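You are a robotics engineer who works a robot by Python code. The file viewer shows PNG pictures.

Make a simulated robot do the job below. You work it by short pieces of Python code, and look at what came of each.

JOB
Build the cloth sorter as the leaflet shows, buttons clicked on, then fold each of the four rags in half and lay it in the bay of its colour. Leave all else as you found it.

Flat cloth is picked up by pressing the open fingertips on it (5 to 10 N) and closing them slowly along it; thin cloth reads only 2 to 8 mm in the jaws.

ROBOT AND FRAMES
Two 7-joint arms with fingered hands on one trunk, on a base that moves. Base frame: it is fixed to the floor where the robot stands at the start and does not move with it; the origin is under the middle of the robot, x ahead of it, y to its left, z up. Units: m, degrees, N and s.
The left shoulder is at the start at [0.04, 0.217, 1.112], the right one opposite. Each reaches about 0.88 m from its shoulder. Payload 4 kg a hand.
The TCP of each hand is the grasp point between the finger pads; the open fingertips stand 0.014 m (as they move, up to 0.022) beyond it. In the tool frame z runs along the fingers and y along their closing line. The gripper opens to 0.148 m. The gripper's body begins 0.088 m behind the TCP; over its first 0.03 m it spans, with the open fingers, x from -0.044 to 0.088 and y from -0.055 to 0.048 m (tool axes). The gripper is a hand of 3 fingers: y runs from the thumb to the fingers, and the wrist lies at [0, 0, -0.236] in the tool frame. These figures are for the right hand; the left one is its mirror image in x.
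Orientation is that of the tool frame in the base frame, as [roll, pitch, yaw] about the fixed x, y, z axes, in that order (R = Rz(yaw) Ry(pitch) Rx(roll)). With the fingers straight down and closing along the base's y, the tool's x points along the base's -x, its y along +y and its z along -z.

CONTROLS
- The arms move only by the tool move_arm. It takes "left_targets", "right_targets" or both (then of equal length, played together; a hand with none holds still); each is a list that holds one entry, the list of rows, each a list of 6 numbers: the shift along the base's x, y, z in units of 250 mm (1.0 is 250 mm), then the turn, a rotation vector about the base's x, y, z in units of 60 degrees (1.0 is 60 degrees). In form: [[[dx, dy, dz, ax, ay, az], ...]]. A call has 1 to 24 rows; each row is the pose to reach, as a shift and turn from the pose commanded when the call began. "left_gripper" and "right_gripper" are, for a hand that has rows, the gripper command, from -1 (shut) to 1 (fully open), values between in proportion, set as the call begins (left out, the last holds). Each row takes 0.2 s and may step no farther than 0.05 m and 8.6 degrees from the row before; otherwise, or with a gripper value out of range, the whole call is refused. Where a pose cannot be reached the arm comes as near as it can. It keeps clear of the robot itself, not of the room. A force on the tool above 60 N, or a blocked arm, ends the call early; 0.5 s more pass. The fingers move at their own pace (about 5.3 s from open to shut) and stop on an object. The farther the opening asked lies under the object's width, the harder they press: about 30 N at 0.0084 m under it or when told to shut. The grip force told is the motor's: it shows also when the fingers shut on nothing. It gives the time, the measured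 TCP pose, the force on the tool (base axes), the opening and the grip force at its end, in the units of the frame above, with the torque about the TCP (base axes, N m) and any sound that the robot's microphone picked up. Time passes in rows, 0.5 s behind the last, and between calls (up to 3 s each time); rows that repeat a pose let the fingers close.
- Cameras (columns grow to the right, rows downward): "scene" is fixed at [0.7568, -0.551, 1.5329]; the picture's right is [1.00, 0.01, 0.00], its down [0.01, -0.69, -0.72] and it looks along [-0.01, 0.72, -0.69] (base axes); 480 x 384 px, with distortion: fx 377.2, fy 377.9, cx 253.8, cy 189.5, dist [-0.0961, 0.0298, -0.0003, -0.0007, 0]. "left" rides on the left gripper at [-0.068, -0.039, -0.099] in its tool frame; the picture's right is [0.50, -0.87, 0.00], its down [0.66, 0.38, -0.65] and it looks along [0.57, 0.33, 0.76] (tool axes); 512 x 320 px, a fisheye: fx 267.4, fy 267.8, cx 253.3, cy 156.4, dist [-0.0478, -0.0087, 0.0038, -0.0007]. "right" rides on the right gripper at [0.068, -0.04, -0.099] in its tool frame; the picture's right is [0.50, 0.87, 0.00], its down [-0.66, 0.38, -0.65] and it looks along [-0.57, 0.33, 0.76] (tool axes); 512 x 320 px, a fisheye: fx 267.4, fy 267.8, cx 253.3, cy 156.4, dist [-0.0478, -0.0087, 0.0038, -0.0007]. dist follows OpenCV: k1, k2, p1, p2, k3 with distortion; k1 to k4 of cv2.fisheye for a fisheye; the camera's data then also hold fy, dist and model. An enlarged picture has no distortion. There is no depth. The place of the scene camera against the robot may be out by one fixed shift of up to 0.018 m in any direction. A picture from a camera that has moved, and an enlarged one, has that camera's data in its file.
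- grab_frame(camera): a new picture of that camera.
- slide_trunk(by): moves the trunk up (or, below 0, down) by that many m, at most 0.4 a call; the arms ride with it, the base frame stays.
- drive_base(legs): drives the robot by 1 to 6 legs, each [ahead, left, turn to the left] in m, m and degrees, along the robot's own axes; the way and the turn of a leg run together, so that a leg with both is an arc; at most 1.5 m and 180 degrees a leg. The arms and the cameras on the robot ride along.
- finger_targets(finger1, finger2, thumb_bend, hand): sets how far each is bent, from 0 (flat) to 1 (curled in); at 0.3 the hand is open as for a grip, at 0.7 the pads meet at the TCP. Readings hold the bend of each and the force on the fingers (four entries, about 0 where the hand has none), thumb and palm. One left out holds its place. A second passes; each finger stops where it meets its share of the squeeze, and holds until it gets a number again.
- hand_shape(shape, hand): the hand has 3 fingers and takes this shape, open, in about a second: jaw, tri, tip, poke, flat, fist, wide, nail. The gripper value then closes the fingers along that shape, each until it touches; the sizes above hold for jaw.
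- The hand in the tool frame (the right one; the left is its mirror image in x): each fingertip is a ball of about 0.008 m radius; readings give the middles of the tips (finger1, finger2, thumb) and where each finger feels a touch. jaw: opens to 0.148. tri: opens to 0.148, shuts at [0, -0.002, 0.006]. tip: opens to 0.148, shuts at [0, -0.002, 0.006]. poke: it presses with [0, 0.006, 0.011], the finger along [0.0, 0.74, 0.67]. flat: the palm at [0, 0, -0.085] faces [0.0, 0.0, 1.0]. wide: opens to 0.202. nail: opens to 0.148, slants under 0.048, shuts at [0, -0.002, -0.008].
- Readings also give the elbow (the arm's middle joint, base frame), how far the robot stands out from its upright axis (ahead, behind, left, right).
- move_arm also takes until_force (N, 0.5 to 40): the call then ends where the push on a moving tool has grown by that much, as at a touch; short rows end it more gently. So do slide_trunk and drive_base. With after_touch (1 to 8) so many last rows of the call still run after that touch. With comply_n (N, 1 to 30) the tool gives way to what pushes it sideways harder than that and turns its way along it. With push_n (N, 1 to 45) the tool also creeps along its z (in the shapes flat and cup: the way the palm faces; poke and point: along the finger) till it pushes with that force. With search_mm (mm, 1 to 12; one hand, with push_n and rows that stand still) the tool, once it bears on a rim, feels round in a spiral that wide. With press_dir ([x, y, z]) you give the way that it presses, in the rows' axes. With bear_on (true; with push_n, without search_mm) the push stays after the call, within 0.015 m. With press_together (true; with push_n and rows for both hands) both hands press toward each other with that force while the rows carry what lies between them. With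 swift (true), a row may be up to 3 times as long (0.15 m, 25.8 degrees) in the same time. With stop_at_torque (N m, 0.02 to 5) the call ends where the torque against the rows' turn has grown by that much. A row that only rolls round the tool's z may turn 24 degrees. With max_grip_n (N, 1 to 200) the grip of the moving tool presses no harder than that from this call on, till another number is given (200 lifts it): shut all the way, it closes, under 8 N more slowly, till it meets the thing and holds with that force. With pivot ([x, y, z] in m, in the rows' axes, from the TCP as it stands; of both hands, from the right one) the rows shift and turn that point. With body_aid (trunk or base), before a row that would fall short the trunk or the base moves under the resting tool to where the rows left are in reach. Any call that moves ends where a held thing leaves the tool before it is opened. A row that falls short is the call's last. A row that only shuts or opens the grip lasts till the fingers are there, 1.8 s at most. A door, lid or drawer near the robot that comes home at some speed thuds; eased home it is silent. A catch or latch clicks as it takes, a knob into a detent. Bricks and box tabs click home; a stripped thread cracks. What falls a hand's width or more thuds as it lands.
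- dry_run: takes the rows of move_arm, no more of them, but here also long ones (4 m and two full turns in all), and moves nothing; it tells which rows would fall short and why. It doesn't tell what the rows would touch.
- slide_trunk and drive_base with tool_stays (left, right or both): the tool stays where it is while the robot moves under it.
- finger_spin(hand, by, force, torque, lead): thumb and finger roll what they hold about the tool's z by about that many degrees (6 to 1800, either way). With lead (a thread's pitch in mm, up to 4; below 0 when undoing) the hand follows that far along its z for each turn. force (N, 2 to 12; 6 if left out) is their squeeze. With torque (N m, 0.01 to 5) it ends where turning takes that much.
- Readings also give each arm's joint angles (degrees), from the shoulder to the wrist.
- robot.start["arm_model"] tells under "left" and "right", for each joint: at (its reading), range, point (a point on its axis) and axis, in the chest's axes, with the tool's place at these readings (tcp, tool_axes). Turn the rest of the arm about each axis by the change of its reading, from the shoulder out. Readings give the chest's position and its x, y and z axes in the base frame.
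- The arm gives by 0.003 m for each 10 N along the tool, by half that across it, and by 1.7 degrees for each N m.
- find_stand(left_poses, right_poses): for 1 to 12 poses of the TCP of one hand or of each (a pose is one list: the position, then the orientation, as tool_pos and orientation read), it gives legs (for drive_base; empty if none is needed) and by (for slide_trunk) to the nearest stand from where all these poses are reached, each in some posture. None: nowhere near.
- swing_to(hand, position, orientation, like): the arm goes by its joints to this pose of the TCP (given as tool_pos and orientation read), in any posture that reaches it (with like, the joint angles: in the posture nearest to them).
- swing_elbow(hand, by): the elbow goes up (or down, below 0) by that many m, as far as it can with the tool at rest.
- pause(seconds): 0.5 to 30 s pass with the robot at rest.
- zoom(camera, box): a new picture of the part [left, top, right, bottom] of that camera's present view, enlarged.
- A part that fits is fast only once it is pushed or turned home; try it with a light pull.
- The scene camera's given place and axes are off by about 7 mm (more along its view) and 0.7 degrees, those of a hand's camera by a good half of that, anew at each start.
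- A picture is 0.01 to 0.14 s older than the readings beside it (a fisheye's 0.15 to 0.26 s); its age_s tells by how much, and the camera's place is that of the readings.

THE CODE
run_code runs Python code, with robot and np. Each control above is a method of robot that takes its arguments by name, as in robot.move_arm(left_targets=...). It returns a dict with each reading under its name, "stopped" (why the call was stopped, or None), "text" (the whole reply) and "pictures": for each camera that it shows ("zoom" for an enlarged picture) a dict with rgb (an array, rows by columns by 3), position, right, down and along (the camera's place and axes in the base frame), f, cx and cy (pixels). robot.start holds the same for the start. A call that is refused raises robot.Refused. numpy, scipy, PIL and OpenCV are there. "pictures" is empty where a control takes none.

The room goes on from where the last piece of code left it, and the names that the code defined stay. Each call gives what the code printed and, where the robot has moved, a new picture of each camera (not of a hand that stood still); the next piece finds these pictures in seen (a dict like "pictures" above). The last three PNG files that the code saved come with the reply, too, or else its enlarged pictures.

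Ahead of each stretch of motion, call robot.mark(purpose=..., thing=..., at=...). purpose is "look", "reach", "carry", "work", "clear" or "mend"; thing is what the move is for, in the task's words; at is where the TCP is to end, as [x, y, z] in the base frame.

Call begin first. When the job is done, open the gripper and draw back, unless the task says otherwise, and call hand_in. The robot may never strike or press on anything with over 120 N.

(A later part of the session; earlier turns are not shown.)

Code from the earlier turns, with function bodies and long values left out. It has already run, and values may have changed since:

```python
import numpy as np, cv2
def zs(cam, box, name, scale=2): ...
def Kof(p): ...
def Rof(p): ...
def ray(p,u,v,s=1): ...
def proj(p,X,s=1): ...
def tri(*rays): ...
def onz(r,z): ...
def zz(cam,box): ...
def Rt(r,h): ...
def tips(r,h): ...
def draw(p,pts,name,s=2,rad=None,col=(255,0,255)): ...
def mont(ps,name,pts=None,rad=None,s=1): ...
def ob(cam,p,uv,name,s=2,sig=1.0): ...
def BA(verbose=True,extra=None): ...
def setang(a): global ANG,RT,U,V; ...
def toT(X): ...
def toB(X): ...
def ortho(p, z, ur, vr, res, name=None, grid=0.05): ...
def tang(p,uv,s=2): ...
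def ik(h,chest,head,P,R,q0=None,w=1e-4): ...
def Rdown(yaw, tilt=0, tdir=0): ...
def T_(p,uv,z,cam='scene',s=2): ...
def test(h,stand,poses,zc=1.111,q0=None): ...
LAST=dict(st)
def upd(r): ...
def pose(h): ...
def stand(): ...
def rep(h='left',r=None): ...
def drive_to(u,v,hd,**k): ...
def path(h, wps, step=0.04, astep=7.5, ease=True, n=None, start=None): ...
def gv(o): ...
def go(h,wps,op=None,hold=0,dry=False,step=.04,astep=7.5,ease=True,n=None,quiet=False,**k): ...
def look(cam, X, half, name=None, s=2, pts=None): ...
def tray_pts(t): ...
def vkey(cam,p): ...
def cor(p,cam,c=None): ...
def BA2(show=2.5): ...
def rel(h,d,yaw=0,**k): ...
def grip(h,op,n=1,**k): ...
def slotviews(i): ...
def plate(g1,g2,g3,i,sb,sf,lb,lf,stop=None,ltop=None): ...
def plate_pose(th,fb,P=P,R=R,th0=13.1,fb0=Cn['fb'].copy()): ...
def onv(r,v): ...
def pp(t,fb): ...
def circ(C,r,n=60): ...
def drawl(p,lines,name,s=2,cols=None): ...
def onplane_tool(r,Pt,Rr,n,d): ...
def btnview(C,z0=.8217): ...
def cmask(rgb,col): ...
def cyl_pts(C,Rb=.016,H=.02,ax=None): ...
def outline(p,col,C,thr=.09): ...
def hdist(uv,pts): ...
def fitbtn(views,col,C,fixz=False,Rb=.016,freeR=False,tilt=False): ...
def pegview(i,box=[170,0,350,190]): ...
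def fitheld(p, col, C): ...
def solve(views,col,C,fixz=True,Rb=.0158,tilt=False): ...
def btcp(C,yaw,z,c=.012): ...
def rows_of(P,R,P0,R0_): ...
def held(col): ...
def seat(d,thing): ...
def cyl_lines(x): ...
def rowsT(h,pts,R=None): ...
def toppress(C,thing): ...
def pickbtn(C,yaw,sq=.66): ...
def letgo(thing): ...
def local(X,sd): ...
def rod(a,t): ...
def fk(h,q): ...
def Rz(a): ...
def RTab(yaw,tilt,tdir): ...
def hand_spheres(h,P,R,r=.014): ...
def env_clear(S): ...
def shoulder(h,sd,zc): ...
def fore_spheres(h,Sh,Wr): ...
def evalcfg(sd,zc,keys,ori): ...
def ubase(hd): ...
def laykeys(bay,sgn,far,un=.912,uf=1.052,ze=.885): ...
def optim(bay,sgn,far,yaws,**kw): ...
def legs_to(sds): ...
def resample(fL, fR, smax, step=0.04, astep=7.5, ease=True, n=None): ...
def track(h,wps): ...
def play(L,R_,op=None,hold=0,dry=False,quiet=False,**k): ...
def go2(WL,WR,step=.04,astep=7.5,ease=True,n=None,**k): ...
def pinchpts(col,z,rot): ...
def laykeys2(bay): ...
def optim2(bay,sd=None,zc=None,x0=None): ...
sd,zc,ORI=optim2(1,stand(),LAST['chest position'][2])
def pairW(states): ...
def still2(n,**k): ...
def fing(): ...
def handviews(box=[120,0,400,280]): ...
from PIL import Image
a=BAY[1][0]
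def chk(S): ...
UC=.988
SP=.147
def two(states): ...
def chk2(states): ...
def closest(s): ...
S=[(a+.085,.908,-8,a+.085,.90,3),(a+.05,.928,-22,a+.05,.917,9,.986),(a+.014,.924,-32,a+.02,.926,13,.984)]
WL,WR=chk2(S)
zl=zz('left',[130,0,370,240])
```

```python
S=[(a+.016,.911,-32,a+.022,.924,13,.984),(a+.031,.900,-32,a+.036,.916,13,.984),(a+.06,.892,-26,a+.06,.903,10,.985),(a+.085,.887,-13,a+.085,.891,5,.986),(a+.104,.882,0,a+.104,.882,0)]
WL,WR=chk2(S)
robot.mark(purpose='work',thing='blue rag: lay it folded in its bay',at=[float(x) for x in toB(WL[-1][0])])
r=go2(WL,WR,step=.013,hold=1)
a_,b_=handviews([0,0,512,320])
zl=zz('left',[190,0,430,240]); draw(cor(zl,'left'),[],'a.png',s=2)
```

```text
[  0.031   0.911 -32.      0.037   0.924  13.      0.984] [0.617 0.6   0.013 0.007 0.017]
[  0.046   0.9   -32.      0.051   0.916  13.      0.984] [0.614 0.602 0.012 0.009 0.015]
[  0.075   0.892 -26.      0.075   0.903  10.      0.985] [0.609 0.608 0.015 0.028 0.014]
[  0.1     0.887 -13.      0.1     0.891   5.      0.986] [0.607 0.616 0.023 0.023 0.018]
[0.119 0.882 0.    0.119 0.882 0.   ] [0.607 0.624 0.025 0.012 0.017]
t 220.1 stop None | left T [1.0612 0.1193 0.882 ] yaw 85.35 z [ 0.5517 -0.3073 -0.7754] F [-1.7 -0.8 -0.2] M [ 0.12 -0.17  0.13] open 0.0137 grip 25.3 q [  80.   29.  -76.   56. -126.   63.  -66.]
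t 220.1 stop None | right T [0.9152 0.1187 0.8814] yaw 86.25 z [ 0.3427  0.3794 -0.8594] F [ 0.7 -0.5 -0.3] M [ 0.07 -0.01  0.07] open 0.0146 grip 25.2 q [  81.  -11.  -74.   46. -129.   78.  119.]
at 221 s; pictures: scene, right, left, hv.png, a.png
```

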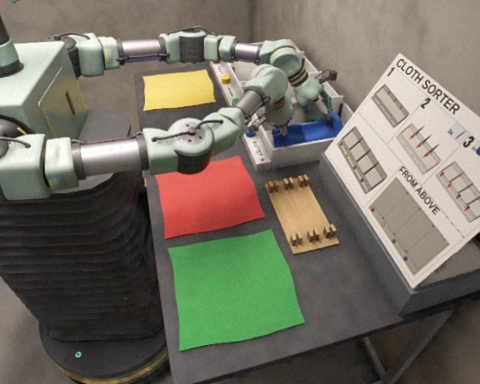

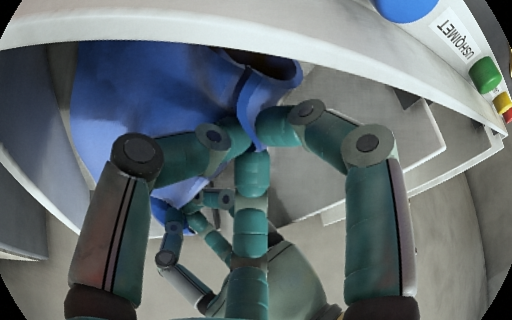

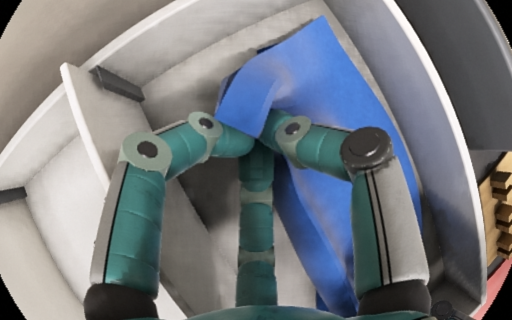

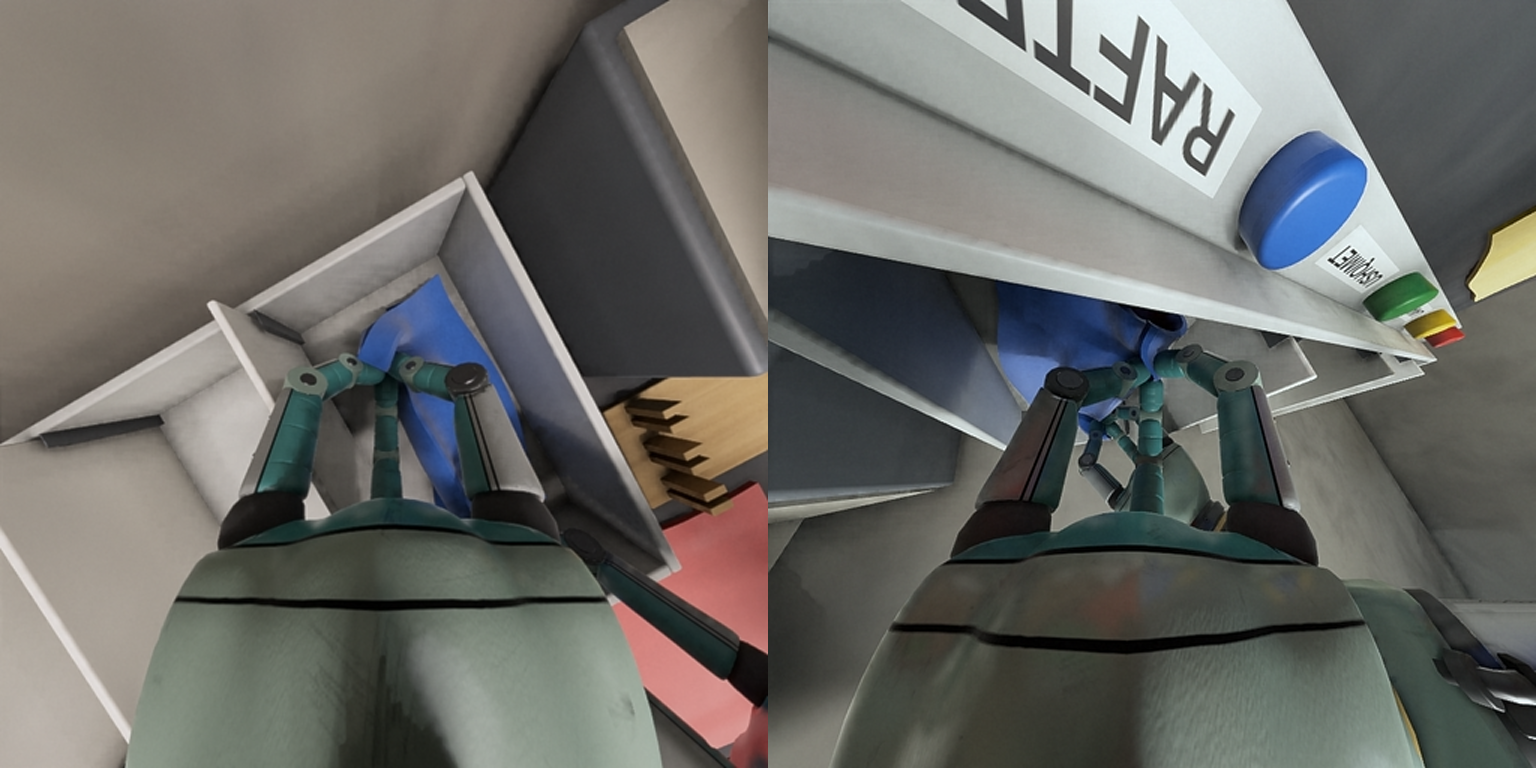

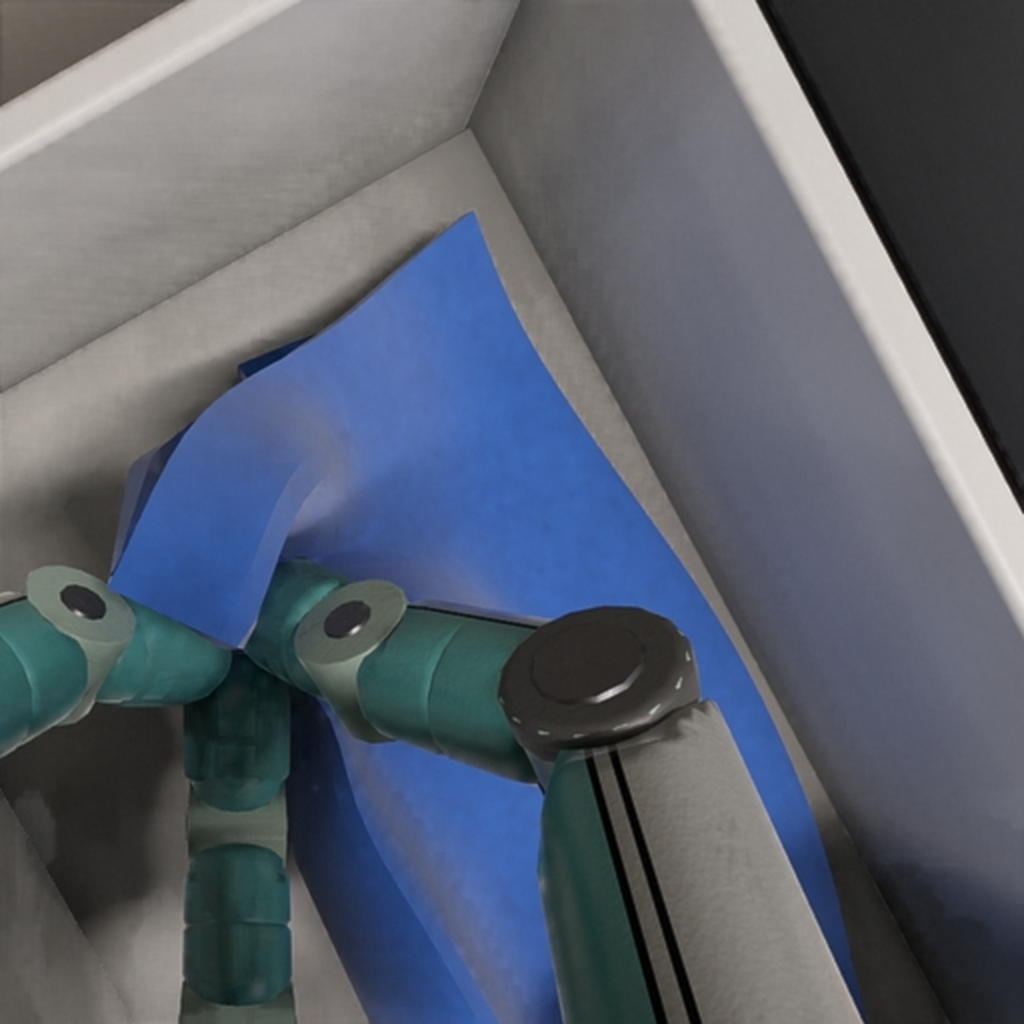

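```python
zl=zz('left',[212,30,292,110]); im=zl['rgb'].astype(float); im=np.clip((im/255)**.7*255,0,255).astype(np.uint8)
Image.fromarray(cv2.resize(im,None,fx=2,fy=2,interpolation=cv2.INTER_CUBIC)).save('a.png')
zr=zz('right',[110,150,230,270]); im=zr['rgb'].astype(float); im=np.clip((im/255)**.7*255,0,255).astype(np.uint8)
Image.fromarray(cv2.resize(im,None,fx=2,fy=2,interpolation=cv2.INTER_CUBIC)).save('b.png')
z=look('scene',[1.07,.10,.87],28,'z.png',s=2)
```

```text
at 221 s; pictures: a.png, b.png, z.png
```

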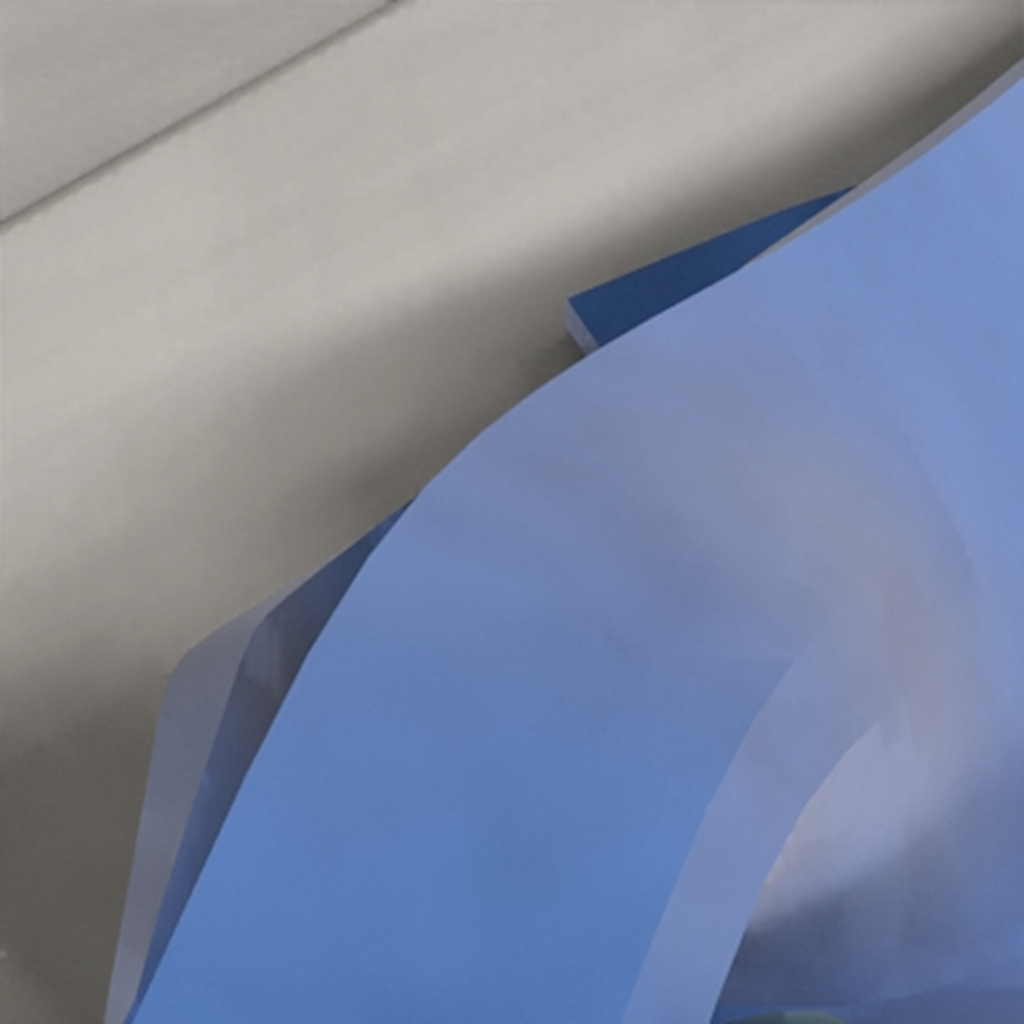

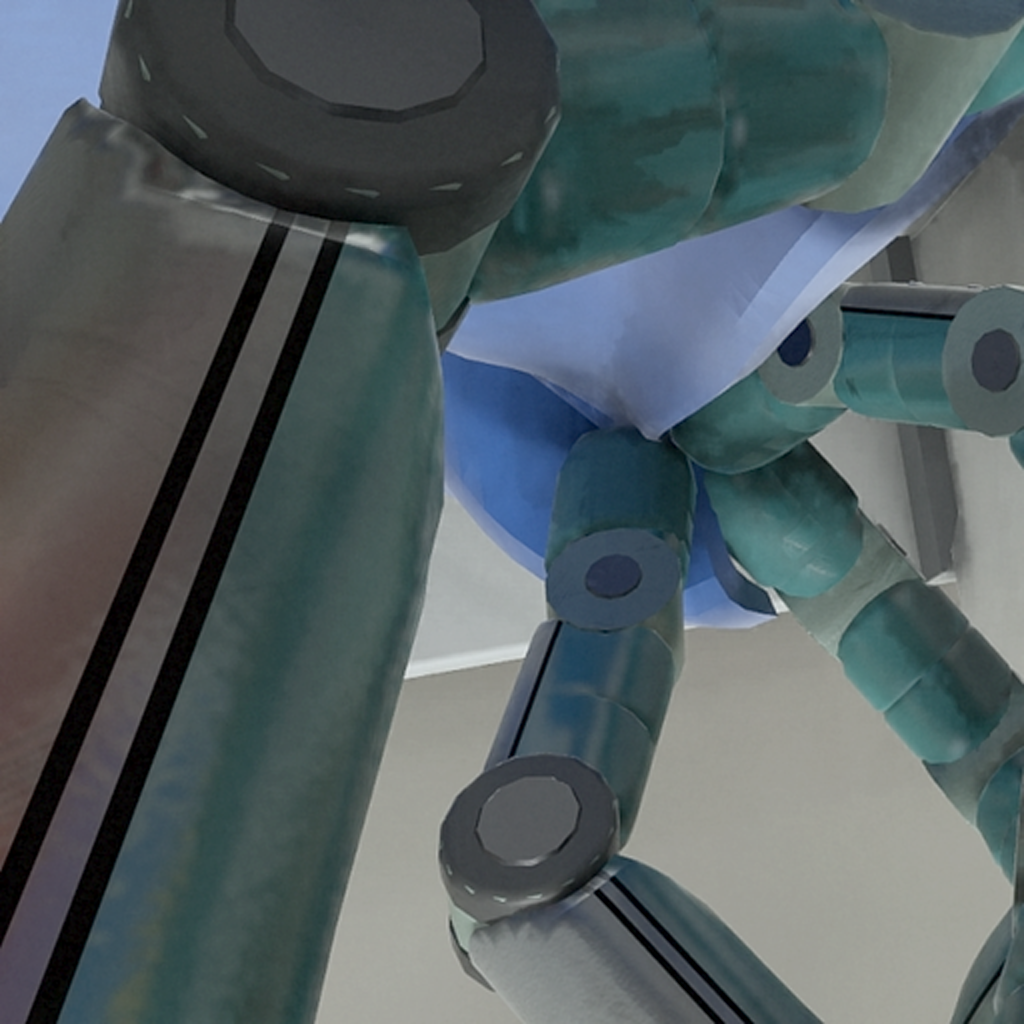

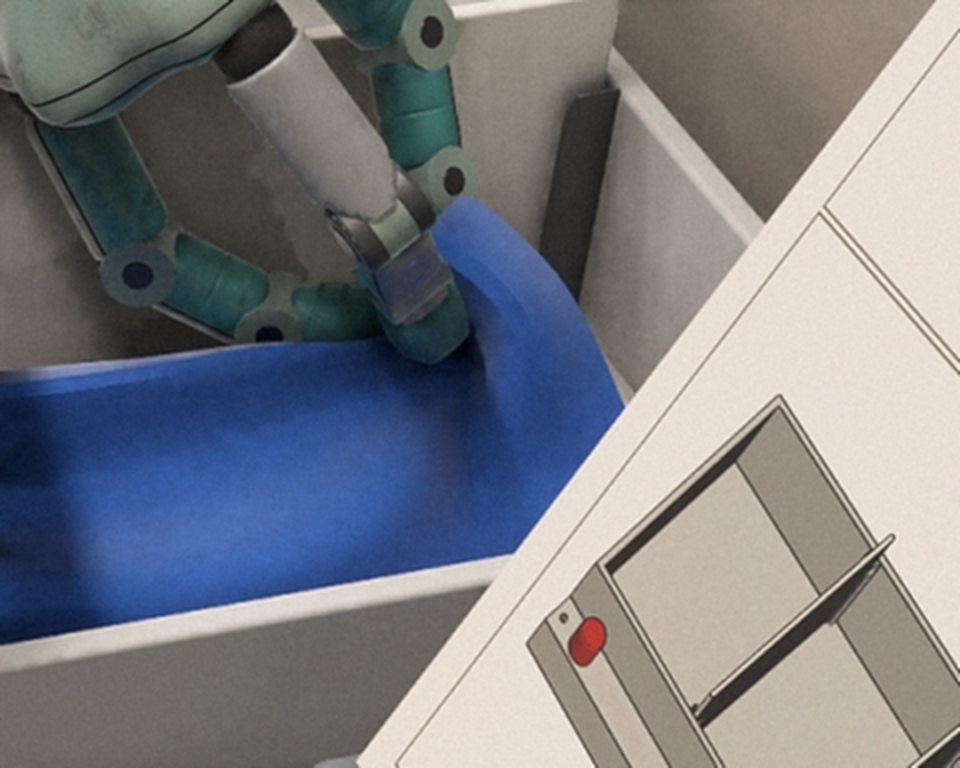

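```python
def cmap(h,ori,u,vs,zs):
    print(h,np.round(ori)); print('      ',' '.join('%6.3f'%v for v in vs))
    for z_ in zs:
        print('%.3f '%z_,' '.join('%6.3f'%env_clear(hand_spheres(h,np.array([u,v,z_]),RTab(*ori))) for v in vs))
vs=[.055,.065,.075,.09,.11,.125,.14,.155,.17,.183]; zs=[.96,.945,.93,.915,.90,.89,.88,.87]
cmap('left',ORI['left'],1.061,vs,zs)
cmap('right',ORI['right'],.915,vs,zs)
cmap('right',(70,)+tuple(ORI['right'][1:]),.915,vs,zs)
cmap('right',(85,22,25),.915,vs,zs)
```

```text
left [ 91.  39. -29.]
        0.055  0.065  0.075  0.090  0.110  0.125  0.140  0.155  0.170  0.183
0.960   0.062  0.069  0.074  0.064  0.050  0.042  0.034  0.028  0.025  0.025
0.945   0.051  0.056  0.062  0.056  0.039  0.029  0.021  0.014  0.011  0.010
0.930   0.038  0.044  0.051  0.049  0.031  0.018  0.009  0.001 -0.004 -0.005
0.915   0.026  0.034  0.042  0.046  0.026  0.012 -0.003 -0.010 -0.014 -0.009
0.900   0.018  0.027  0.034  0.042  0.022  0.008 -0.004 -0.012 -0.014 -0.009
0.890   0.013  0.020  0.029  0.037  0.021  0.006 -0.009 -0.012 -0.014 -0.009
0.880   0.007  0.016  0.026  0.031  0.017  0.006 -0.009 -0.012 -0.014 -0.009
0.870   0.005  0.014  0.023  0.026  0.009  0.000 -0.009 -0.013 -0.014 -0.009
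right [82. 31. 48.]
        0.055  0.065  0.075  0.090  0.110  0.125  0.140  0.155  0.170  0.183
0.960   0.057  0.059  0.062  0.069  0.063  0.051  0.042  0.035  0.032  0.028
0.945   0.042  0.045  0.049  0.057  0.056  0.042  0.030  0.021  0.017  0.013
0.930   0.027  0.031  0.036  0.043  0.050  0.036  0.022  0.009  0.002  0.000
0.915   0.013  0.018  0.023  0.031  0.040  0.031  0.017  0.004 -0.010 -0.004
0.900   0.001  0.006  0.010  0.017  0.029  0.029  0.015 -0.000 -0.015 -0.007
0.890  -0.005 -0.004  0.004  0.009  0.022  0.022  0.014 -0.001 -0.015 -0.012
0.880  -0.014 -0.008 -0.006  0.003  0.016  0.016  0.014 -0.001 -0.015 -0.012
0.870  -0.014 -0.009 -0.013  0.002  0.007  0.007  0.007 -0.002 -0.015 -0.014
right [70. 31. 48.]
        0.055  0.065  0.075  0.090  0.110  0.125  0.140  0.155  0.170  0.183
0.960   0.056  0.058  0.062  0.069  0.062  0.051  0.042  0.036  0.031  0.027
0.945   0.041  0.044  0.049  0.056  0.055  0.042  0.030  0.021  0.019  0.012
0.930   0.026  0.031  0.036  0.043  0.049  0.035  0.021  0.009  0.004 -0.001
0.915   0.013  0.019  0.022  0.030  0.041  0.029  0.015  0.003 -0.011 -0.006
0.900   0.001  0.005  0.011  0.017  0.032  0.026  0.011 -0.004 -0.012 -0.011
0.890  -0.007 -0.004  0.002  0.010  0.027  0.024  0.009 -0.005 -0.012 -0.014
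0.880  -0.015 -0.009 -0.008  0.005  0.023  0.023  0.009 -0.006 -0.012 -0.014
0.870  -0.015 -0.012 -0.010  0.005  0.015  0.015  0.007 -0.008 -0.012 -0.014
right [85 22 25]
        0.055  0.065  0.075  0.090  0.110  0.125  0.140  0.155  0.170  0.183
0.960   0.059  0.063  0.069  0.073  0.063  0.051  0.041  0.033  0.030  0.030
0.945   0.045  0.051  0.056  0.060  0.055  0.043  0.030  0.020  0.015  0.016
0.930   0.033  0.038  0.043  0.048  0.047  0.034  0.022  0.009 -0.000  0.002
0.915   0.020  0.025  0.031  0.038  0.038  0.029  0.014  0.001 -0.008 -0.005
0.900   0.007  0.014  0.021  0.026  0.026  0.025  0.010 -0.004 -0.014 -0.006
0.890  -0.000  0.007  0.013  0.019  0.019  0.019  0.007 -0.006 -0.014 -0.006
0.880  -0.004 -0.001  0.007  0.012  0.012  0.012  0.006 -0.009 -0.014 -0.006
0.870  -0.014 -0.005 -0.001  0.004  0.004  0.004  0.004 -0.009 -0.014 -0.006
at 221 s; pictures: none, as the robot has not moved
```

```python
def gen(states):
    # state: (vL,zL,oriL, vR,zR,oriR, uc)
    WL=[];WR=[]
    for vL,zL,oL,vR,zR,oR,uc in states:
        du=np.sqrt(SP**2-(vL-vR)**2-(zL-zR)**2)/2
        WL.append((np.array([uc+du,vL,zL]),Rdown(*oL))); WR.append((np.array([uc-du,vR,zR]),Rdown(*oR)))
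    return WL,WR
def chk3(states,sd=None,zc_=None):
    WL,WR=gen(states); sd=stand() if sd is None else sd; zc_=LAST['chest position'][2] if zc_ is None else zc_
    for s,l,r_ in zip(states,WL,WR):
        print(l[0].round(3),r_[0].round(3),evalcfg(sd,zc_,[(l[0],r_[0])],{'left':s[2],'right':s[5]})[0].round(3))
    return WL,WR
oL=ORI['left']; oR=ORI['right']; oR2=(82,42,50); oL2=(91,41,-25); oR3=(85,25,35); oR4=(82,36,49)
S=[(.122,.94,oL,.122,.94,oR,UC),(.15,1.01,oL,.15,1.01,oR4,UC),(.195,1.035,oL2,.195,1.035,oR2,UC),(.228,1.025,oL2,.228,1.025,oR2,UC),(.225,.985,oL2,.225,.985,oR2,UC),
   (.19,.96,oL2,.19,.96,oR2,UC),(.145,.94,oL,.145,.935,oR4,UC),(.11,.91,oL,.11,.91,oR,UC),(.074,.886,oL,.076,.895,oR3,UC)]
WL,WR=chk3(S); go2(WL,WR,dry=True)
```

```text
[1.062 0.122 0.94 ] [0.914 0.122 0.94 ] [0.604 0.625 0.025 0.027 0.043]
[1.062 0.15  1.01 ] [0.914 0.15  1.01 ] [0.607 0.625 0.03  0.078 0.085]
[1.062 0.195 1.035] [0.914 0.195 1.035] [0.599 0.627 0.028 0.1   0.101]
[1.062 0.228 1.025] [0.914 0.228 1.025] [0.599 0.639 0.028 0.099 0.093]
[1.062 0.225 0.985] [0.914 0.225 0.985] [0.594 0.633 0.028 0.063 0.053]
[1.062 0.19  0.96 ] [0.914 0.19  0.96 ] [0.591 0.618 0.028 0.025 0.026]
[1.061 0.145 0.94 ] [0.915 0.145 0.935] [0.602 0.617 0.031 0.014 0.02 ]
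[1.062 0.11  0.91 ] [0.914 0.11  0.91 ] [0.606 0.621 0.025 0.026 0.036]
[1.061 0.074 0.886] [0.915 0.076 0.895] [0.613 0.619 0.016 0.027 0.014]
13 rows: ['every row is in reach']
at 221 s; pictures: scene
```

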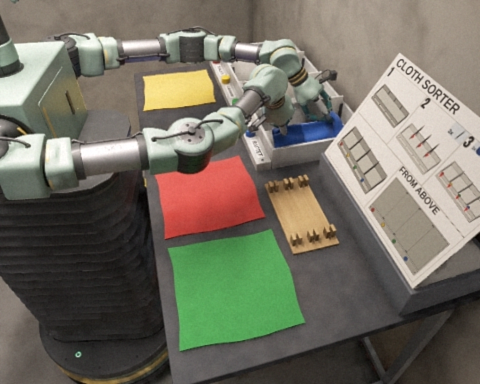

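```python
S=[(.122,.94,oL,.122,.94,oR,UC),(.145,1.015,oL,.145,1.015,oR4,UC),(.19,1.048,oL2,.19,1.048,oR2,UC),(.228,1.035,oL2,.228,1.035,oR2,UC),(.226,.99,oL2,.226,.99,oR2,UC)]
WL,WR=gen(S)
robot.mark(purpose='mend',thing='blue rag: sweep both layers over the divider',at=[float(x) for x in toB(WL[-1][0])])
r=go2(WL,WR,step=.03,hold=0)
a_,b_=handviews([0,0,512,320])
z=look('scene',[UC,.2,.93],60,'z.png',s=2)
```

```text
t 224.6 stop None | left T [1.0615 0.2261 0.9898] yaw 85.46 z [ 0.5945 -0.2787 -0.7543] F [-2.  -0.2  0.3] M [ 0.07 -0.08  0.07] open 0.0135 grip 25.0 q [  90.   40.  -77.   61. -121.   71.  -75.]
t 224.6 stop None | right T [0.9147 0.2266 0.9903] yaw 89.70 z [ 0.4243  0.5132 -0.7461] F [ 1.1 -0.3 -0.8] M [ 0.06 -0.04  0.05] open 0.0146 grip 25.0 q [  91.  -21.  -74.   39. -118.   68.  126.]
at 225 s; pictures: scene, right, left, hv.png, z.png
```

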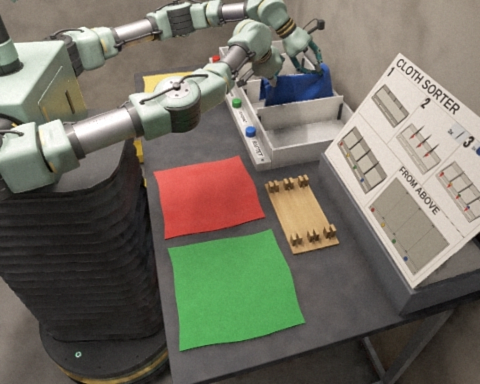

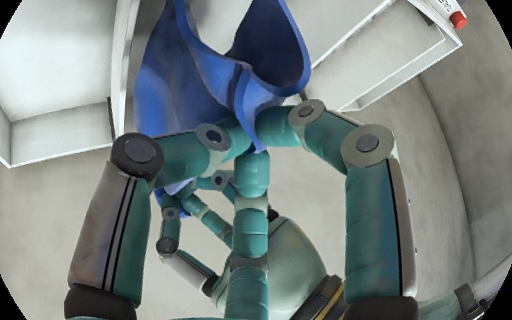

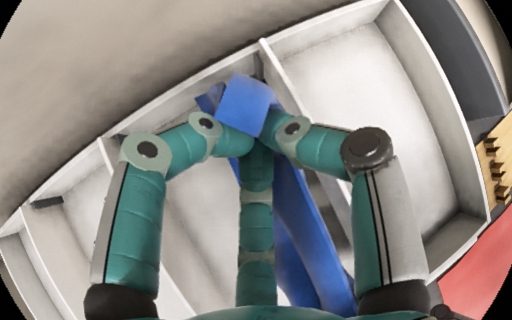

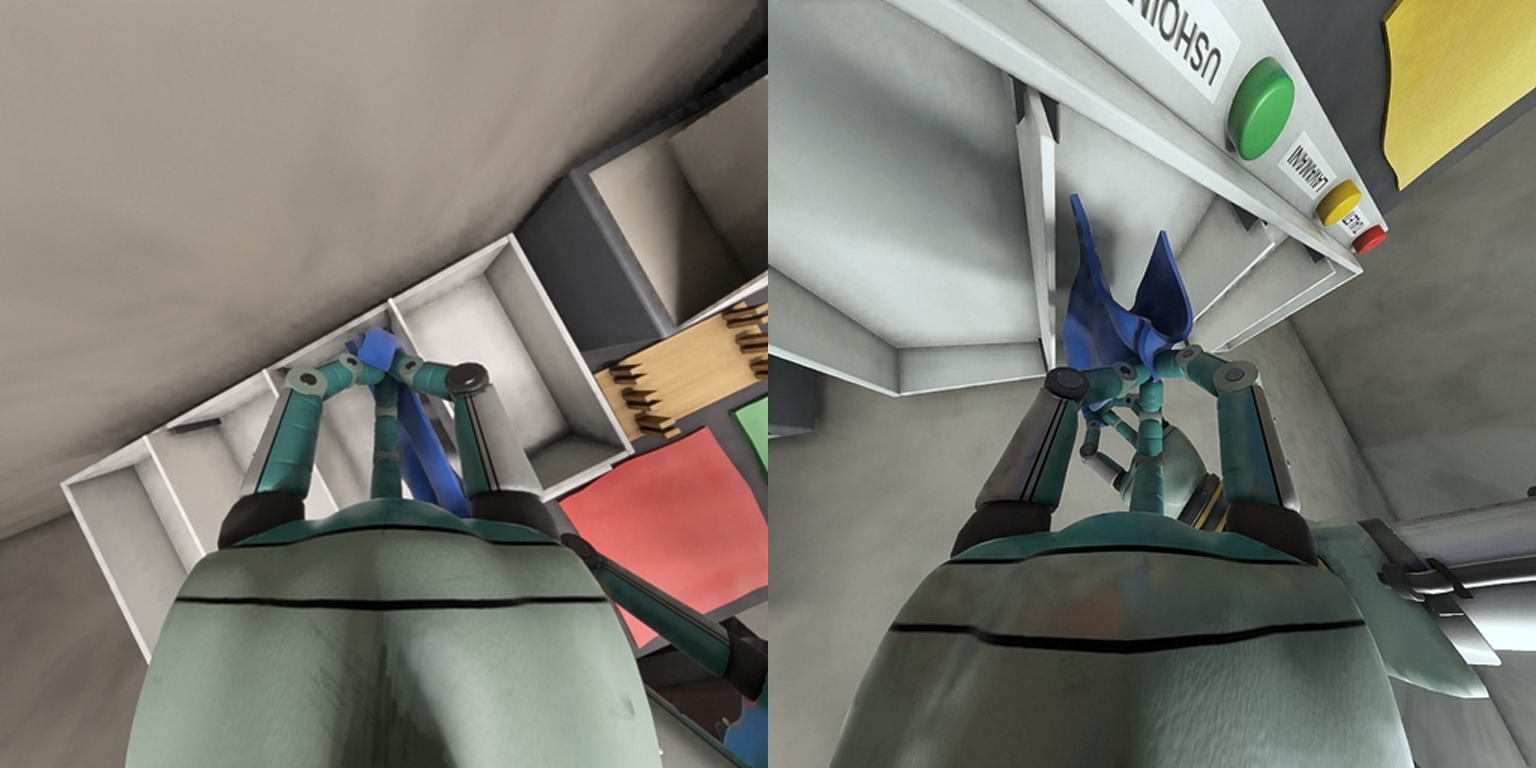

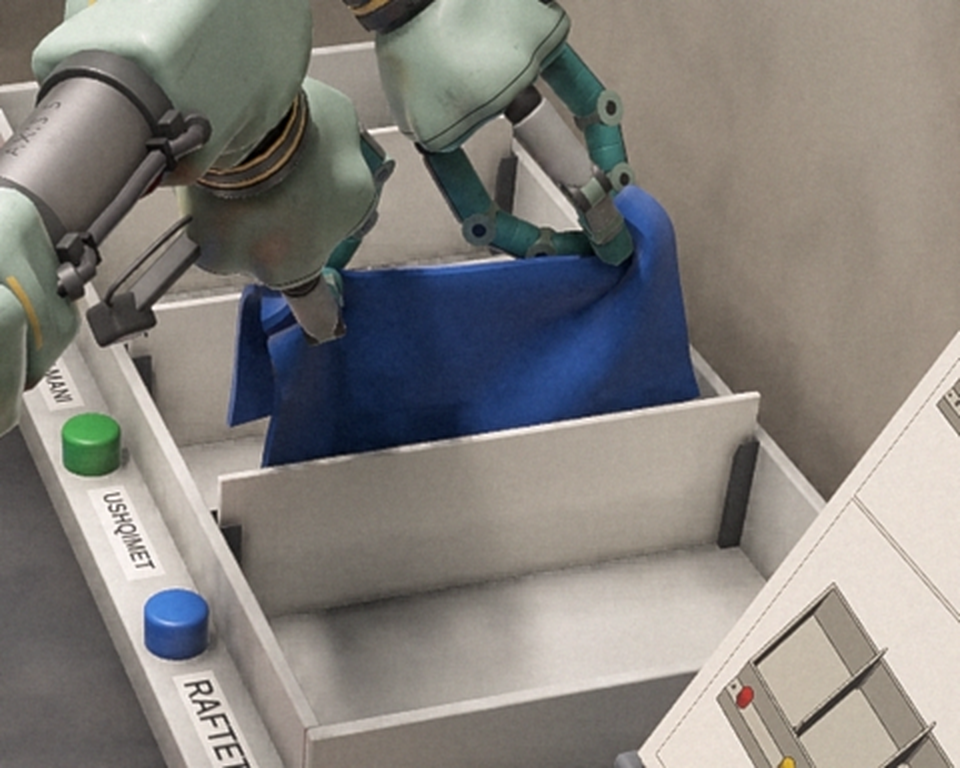

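```python
S=[(.195,.962,oL2,.195,.962,oR2,UC),(.145,.94,oL,.145,.936,oR4,UC),(.11,.908,oL,.11,.908,oR,UC),(.074,.886,oL,.076,.895,oR3,UC)]
WL,WR=gen(S)
robot.mark(purpose='work',thing='blue rag: lay it folded in its bay',at=[float(x) for x in toB(WL[-1][0])])
r=go2(WL,WR,step=.018,hold=1)
a_,b_=handviews([0,0,512,320])
z=look('scene',[UC,.12,.88],55,'z.png',s=2)
```

```text
t 228.8 stop None | left T [1.0611 0.0737 0.886 ] yaw 85.19 z [ 0.551  -0.3099 -0.7748] F [-2.1  0.3  0.2] M [-0.01 -0.11  0.03] open 0.0135 grip 24.5 q [  82.   23.  -79.   52. -126.   62.  -62.]
t 228.8 stop None | right T [0.9147 0.0761 0.8952] yaw 87.80 z [ 0.351   0.2403 -0.905 ] F [1.3 0.2 0.4] M [-0.07  0.08  0.  ] open 0.0146 grip 24.6 q [  89.   -8.  -87.   50. -121.   79.  119.]
at 229 s; pictures: scene, right, left, hv.png, z.png
```

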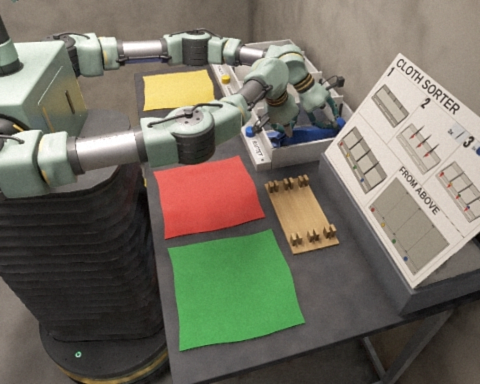

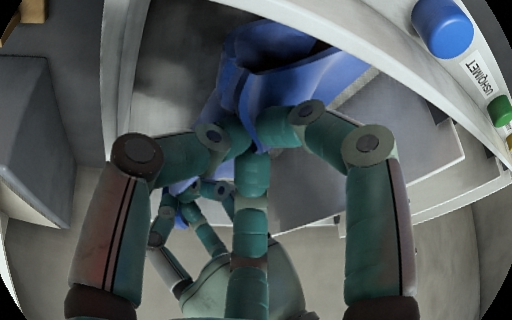

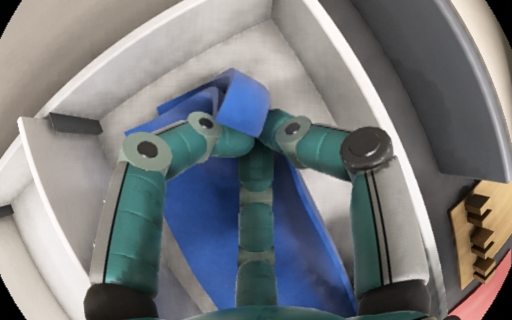

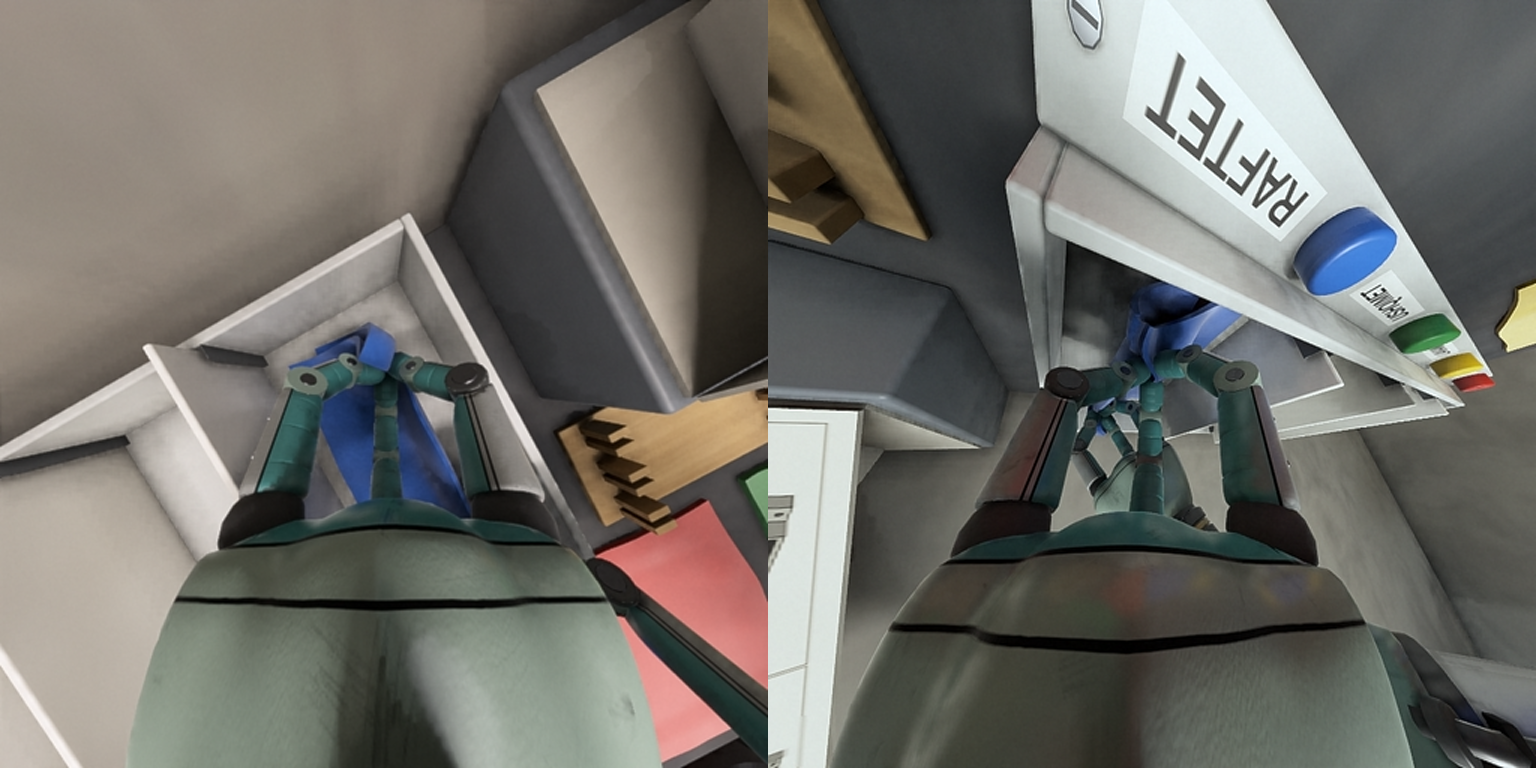

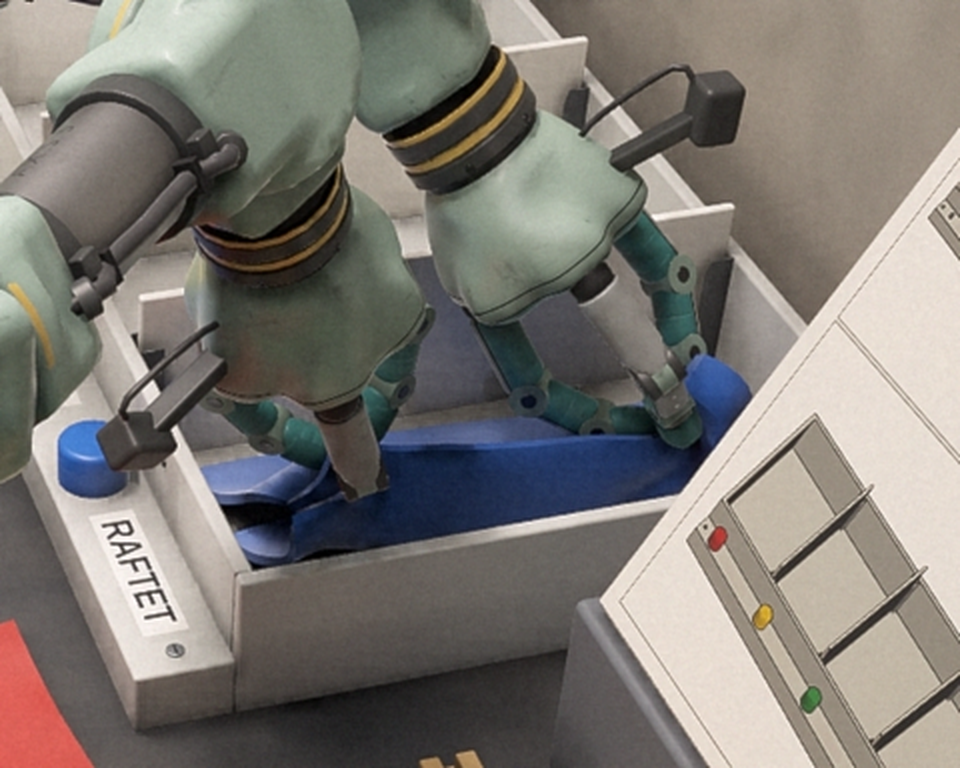

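```python
zl=zz('left',[100,30,300,230]); draw(cor(zl,'left'),[],'a.png',s=2)
im=ortho(cor(a_,'left'),.829,(.84,1.16),(-.01,.21),.0004,'o.png')
zr=zz('right',[190,0,390,170]); im=zr['rgb'].astype(float); im=np.clip((im/255)**.65*255,0,255).astype(np.uint8)
Image.fromarray(cv2.resize(im,None,fx=2,fy=2,interpolation=cv2.INTER_CUBIC)).save('b.png')
```

```text
at 229 s; pictures: a.png, o.png, b.png
```

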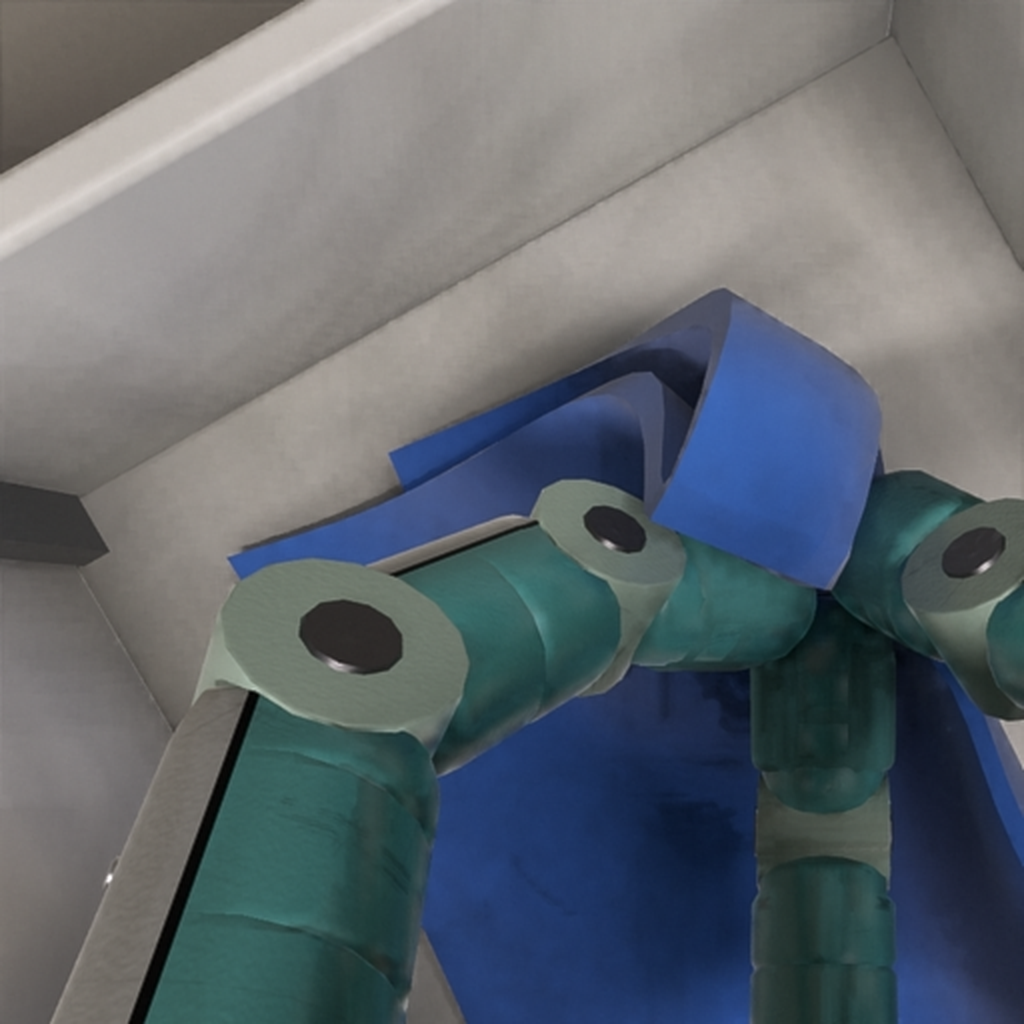

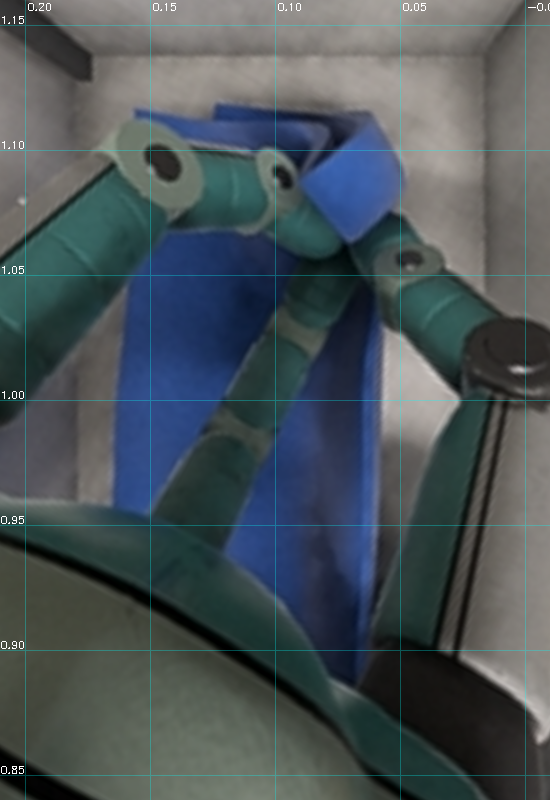

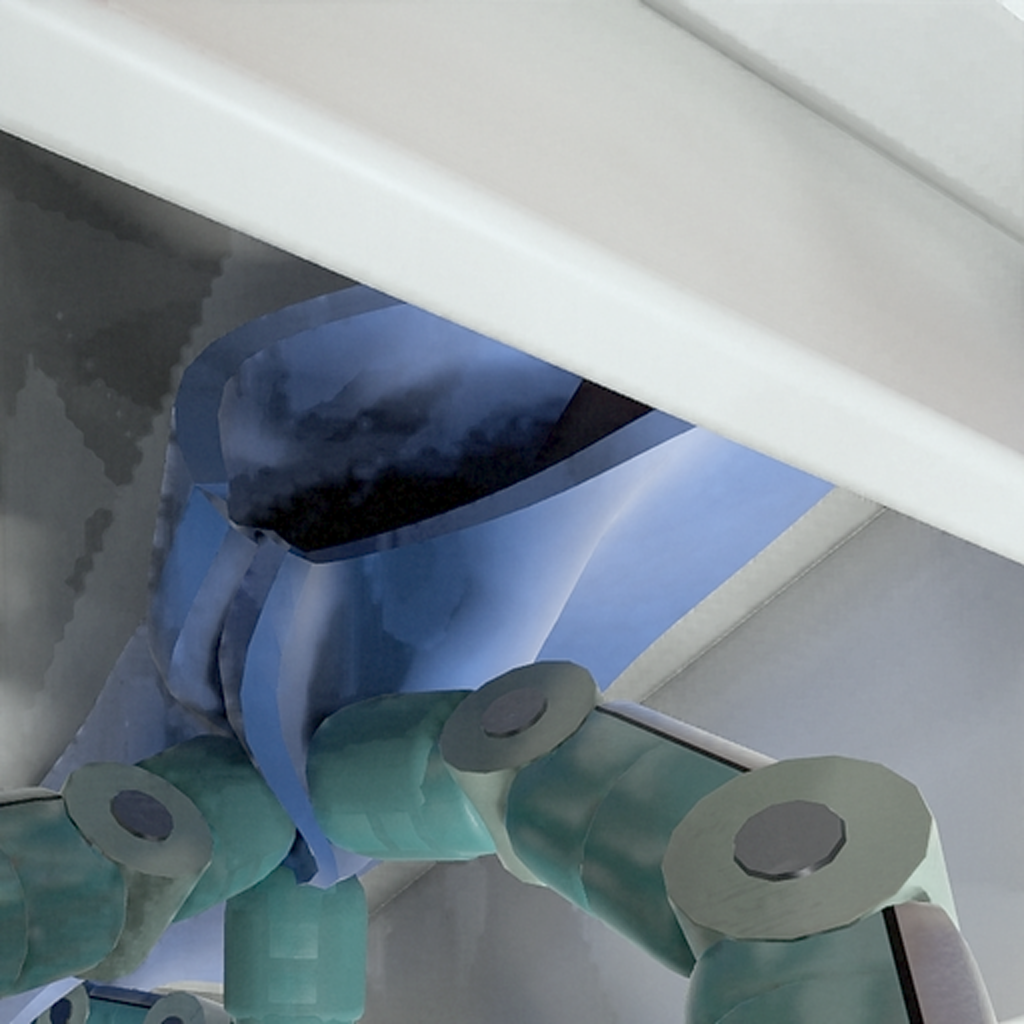

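```python
oL3=(81,39,-29); oR5=(85,23,28)
WL,WR=chk3([(.061,.888,oL3,.069,.899,oR5,UC)])
r=go2(WL,WR,step=.008,quiet=True)
robot.mark(purpose='clear',thing='blue rag',at=[float(x) for x in toB(WL[-1][0])])
r=still2(5,left_gripper=gv(.04),right_gripper=gv(.036))
a_,b_=handviews([0,0,512,320])
z=look('scene',[UC,.1,.87],55,'z.png',s=2)
```

```text
[1.061 0.061 0.888] [0.915 0.069 0.899] [0.615 0.621 0.011 0.014 0.016]
t 231.6 stop None | left T [1.0618 0.0607 0.8884] yaw 76.80 z [ 0.5496 -0.3053 -0.7776] F [-1.  -0.1 -0.6] M [-0.01 -0.18  0.07] open 0.0409 grip 0.0 q [  83.   21.  -81.   51. -125.   62.  -72.]
t 231.6 stop None | right T [0.9148 0.0684 0.8989] yaw 87.21 z [ 0.3411  0.1859 -0.9215] F [0.3 0.  0.4] M [-0.02  0.06  0.02] open 0.0362 grip 0.1 q [  90.   -9.  -89.   47. -121.   82.  118.]
at 232 s; pictures: scene, right, left, hv.png, z.png
```

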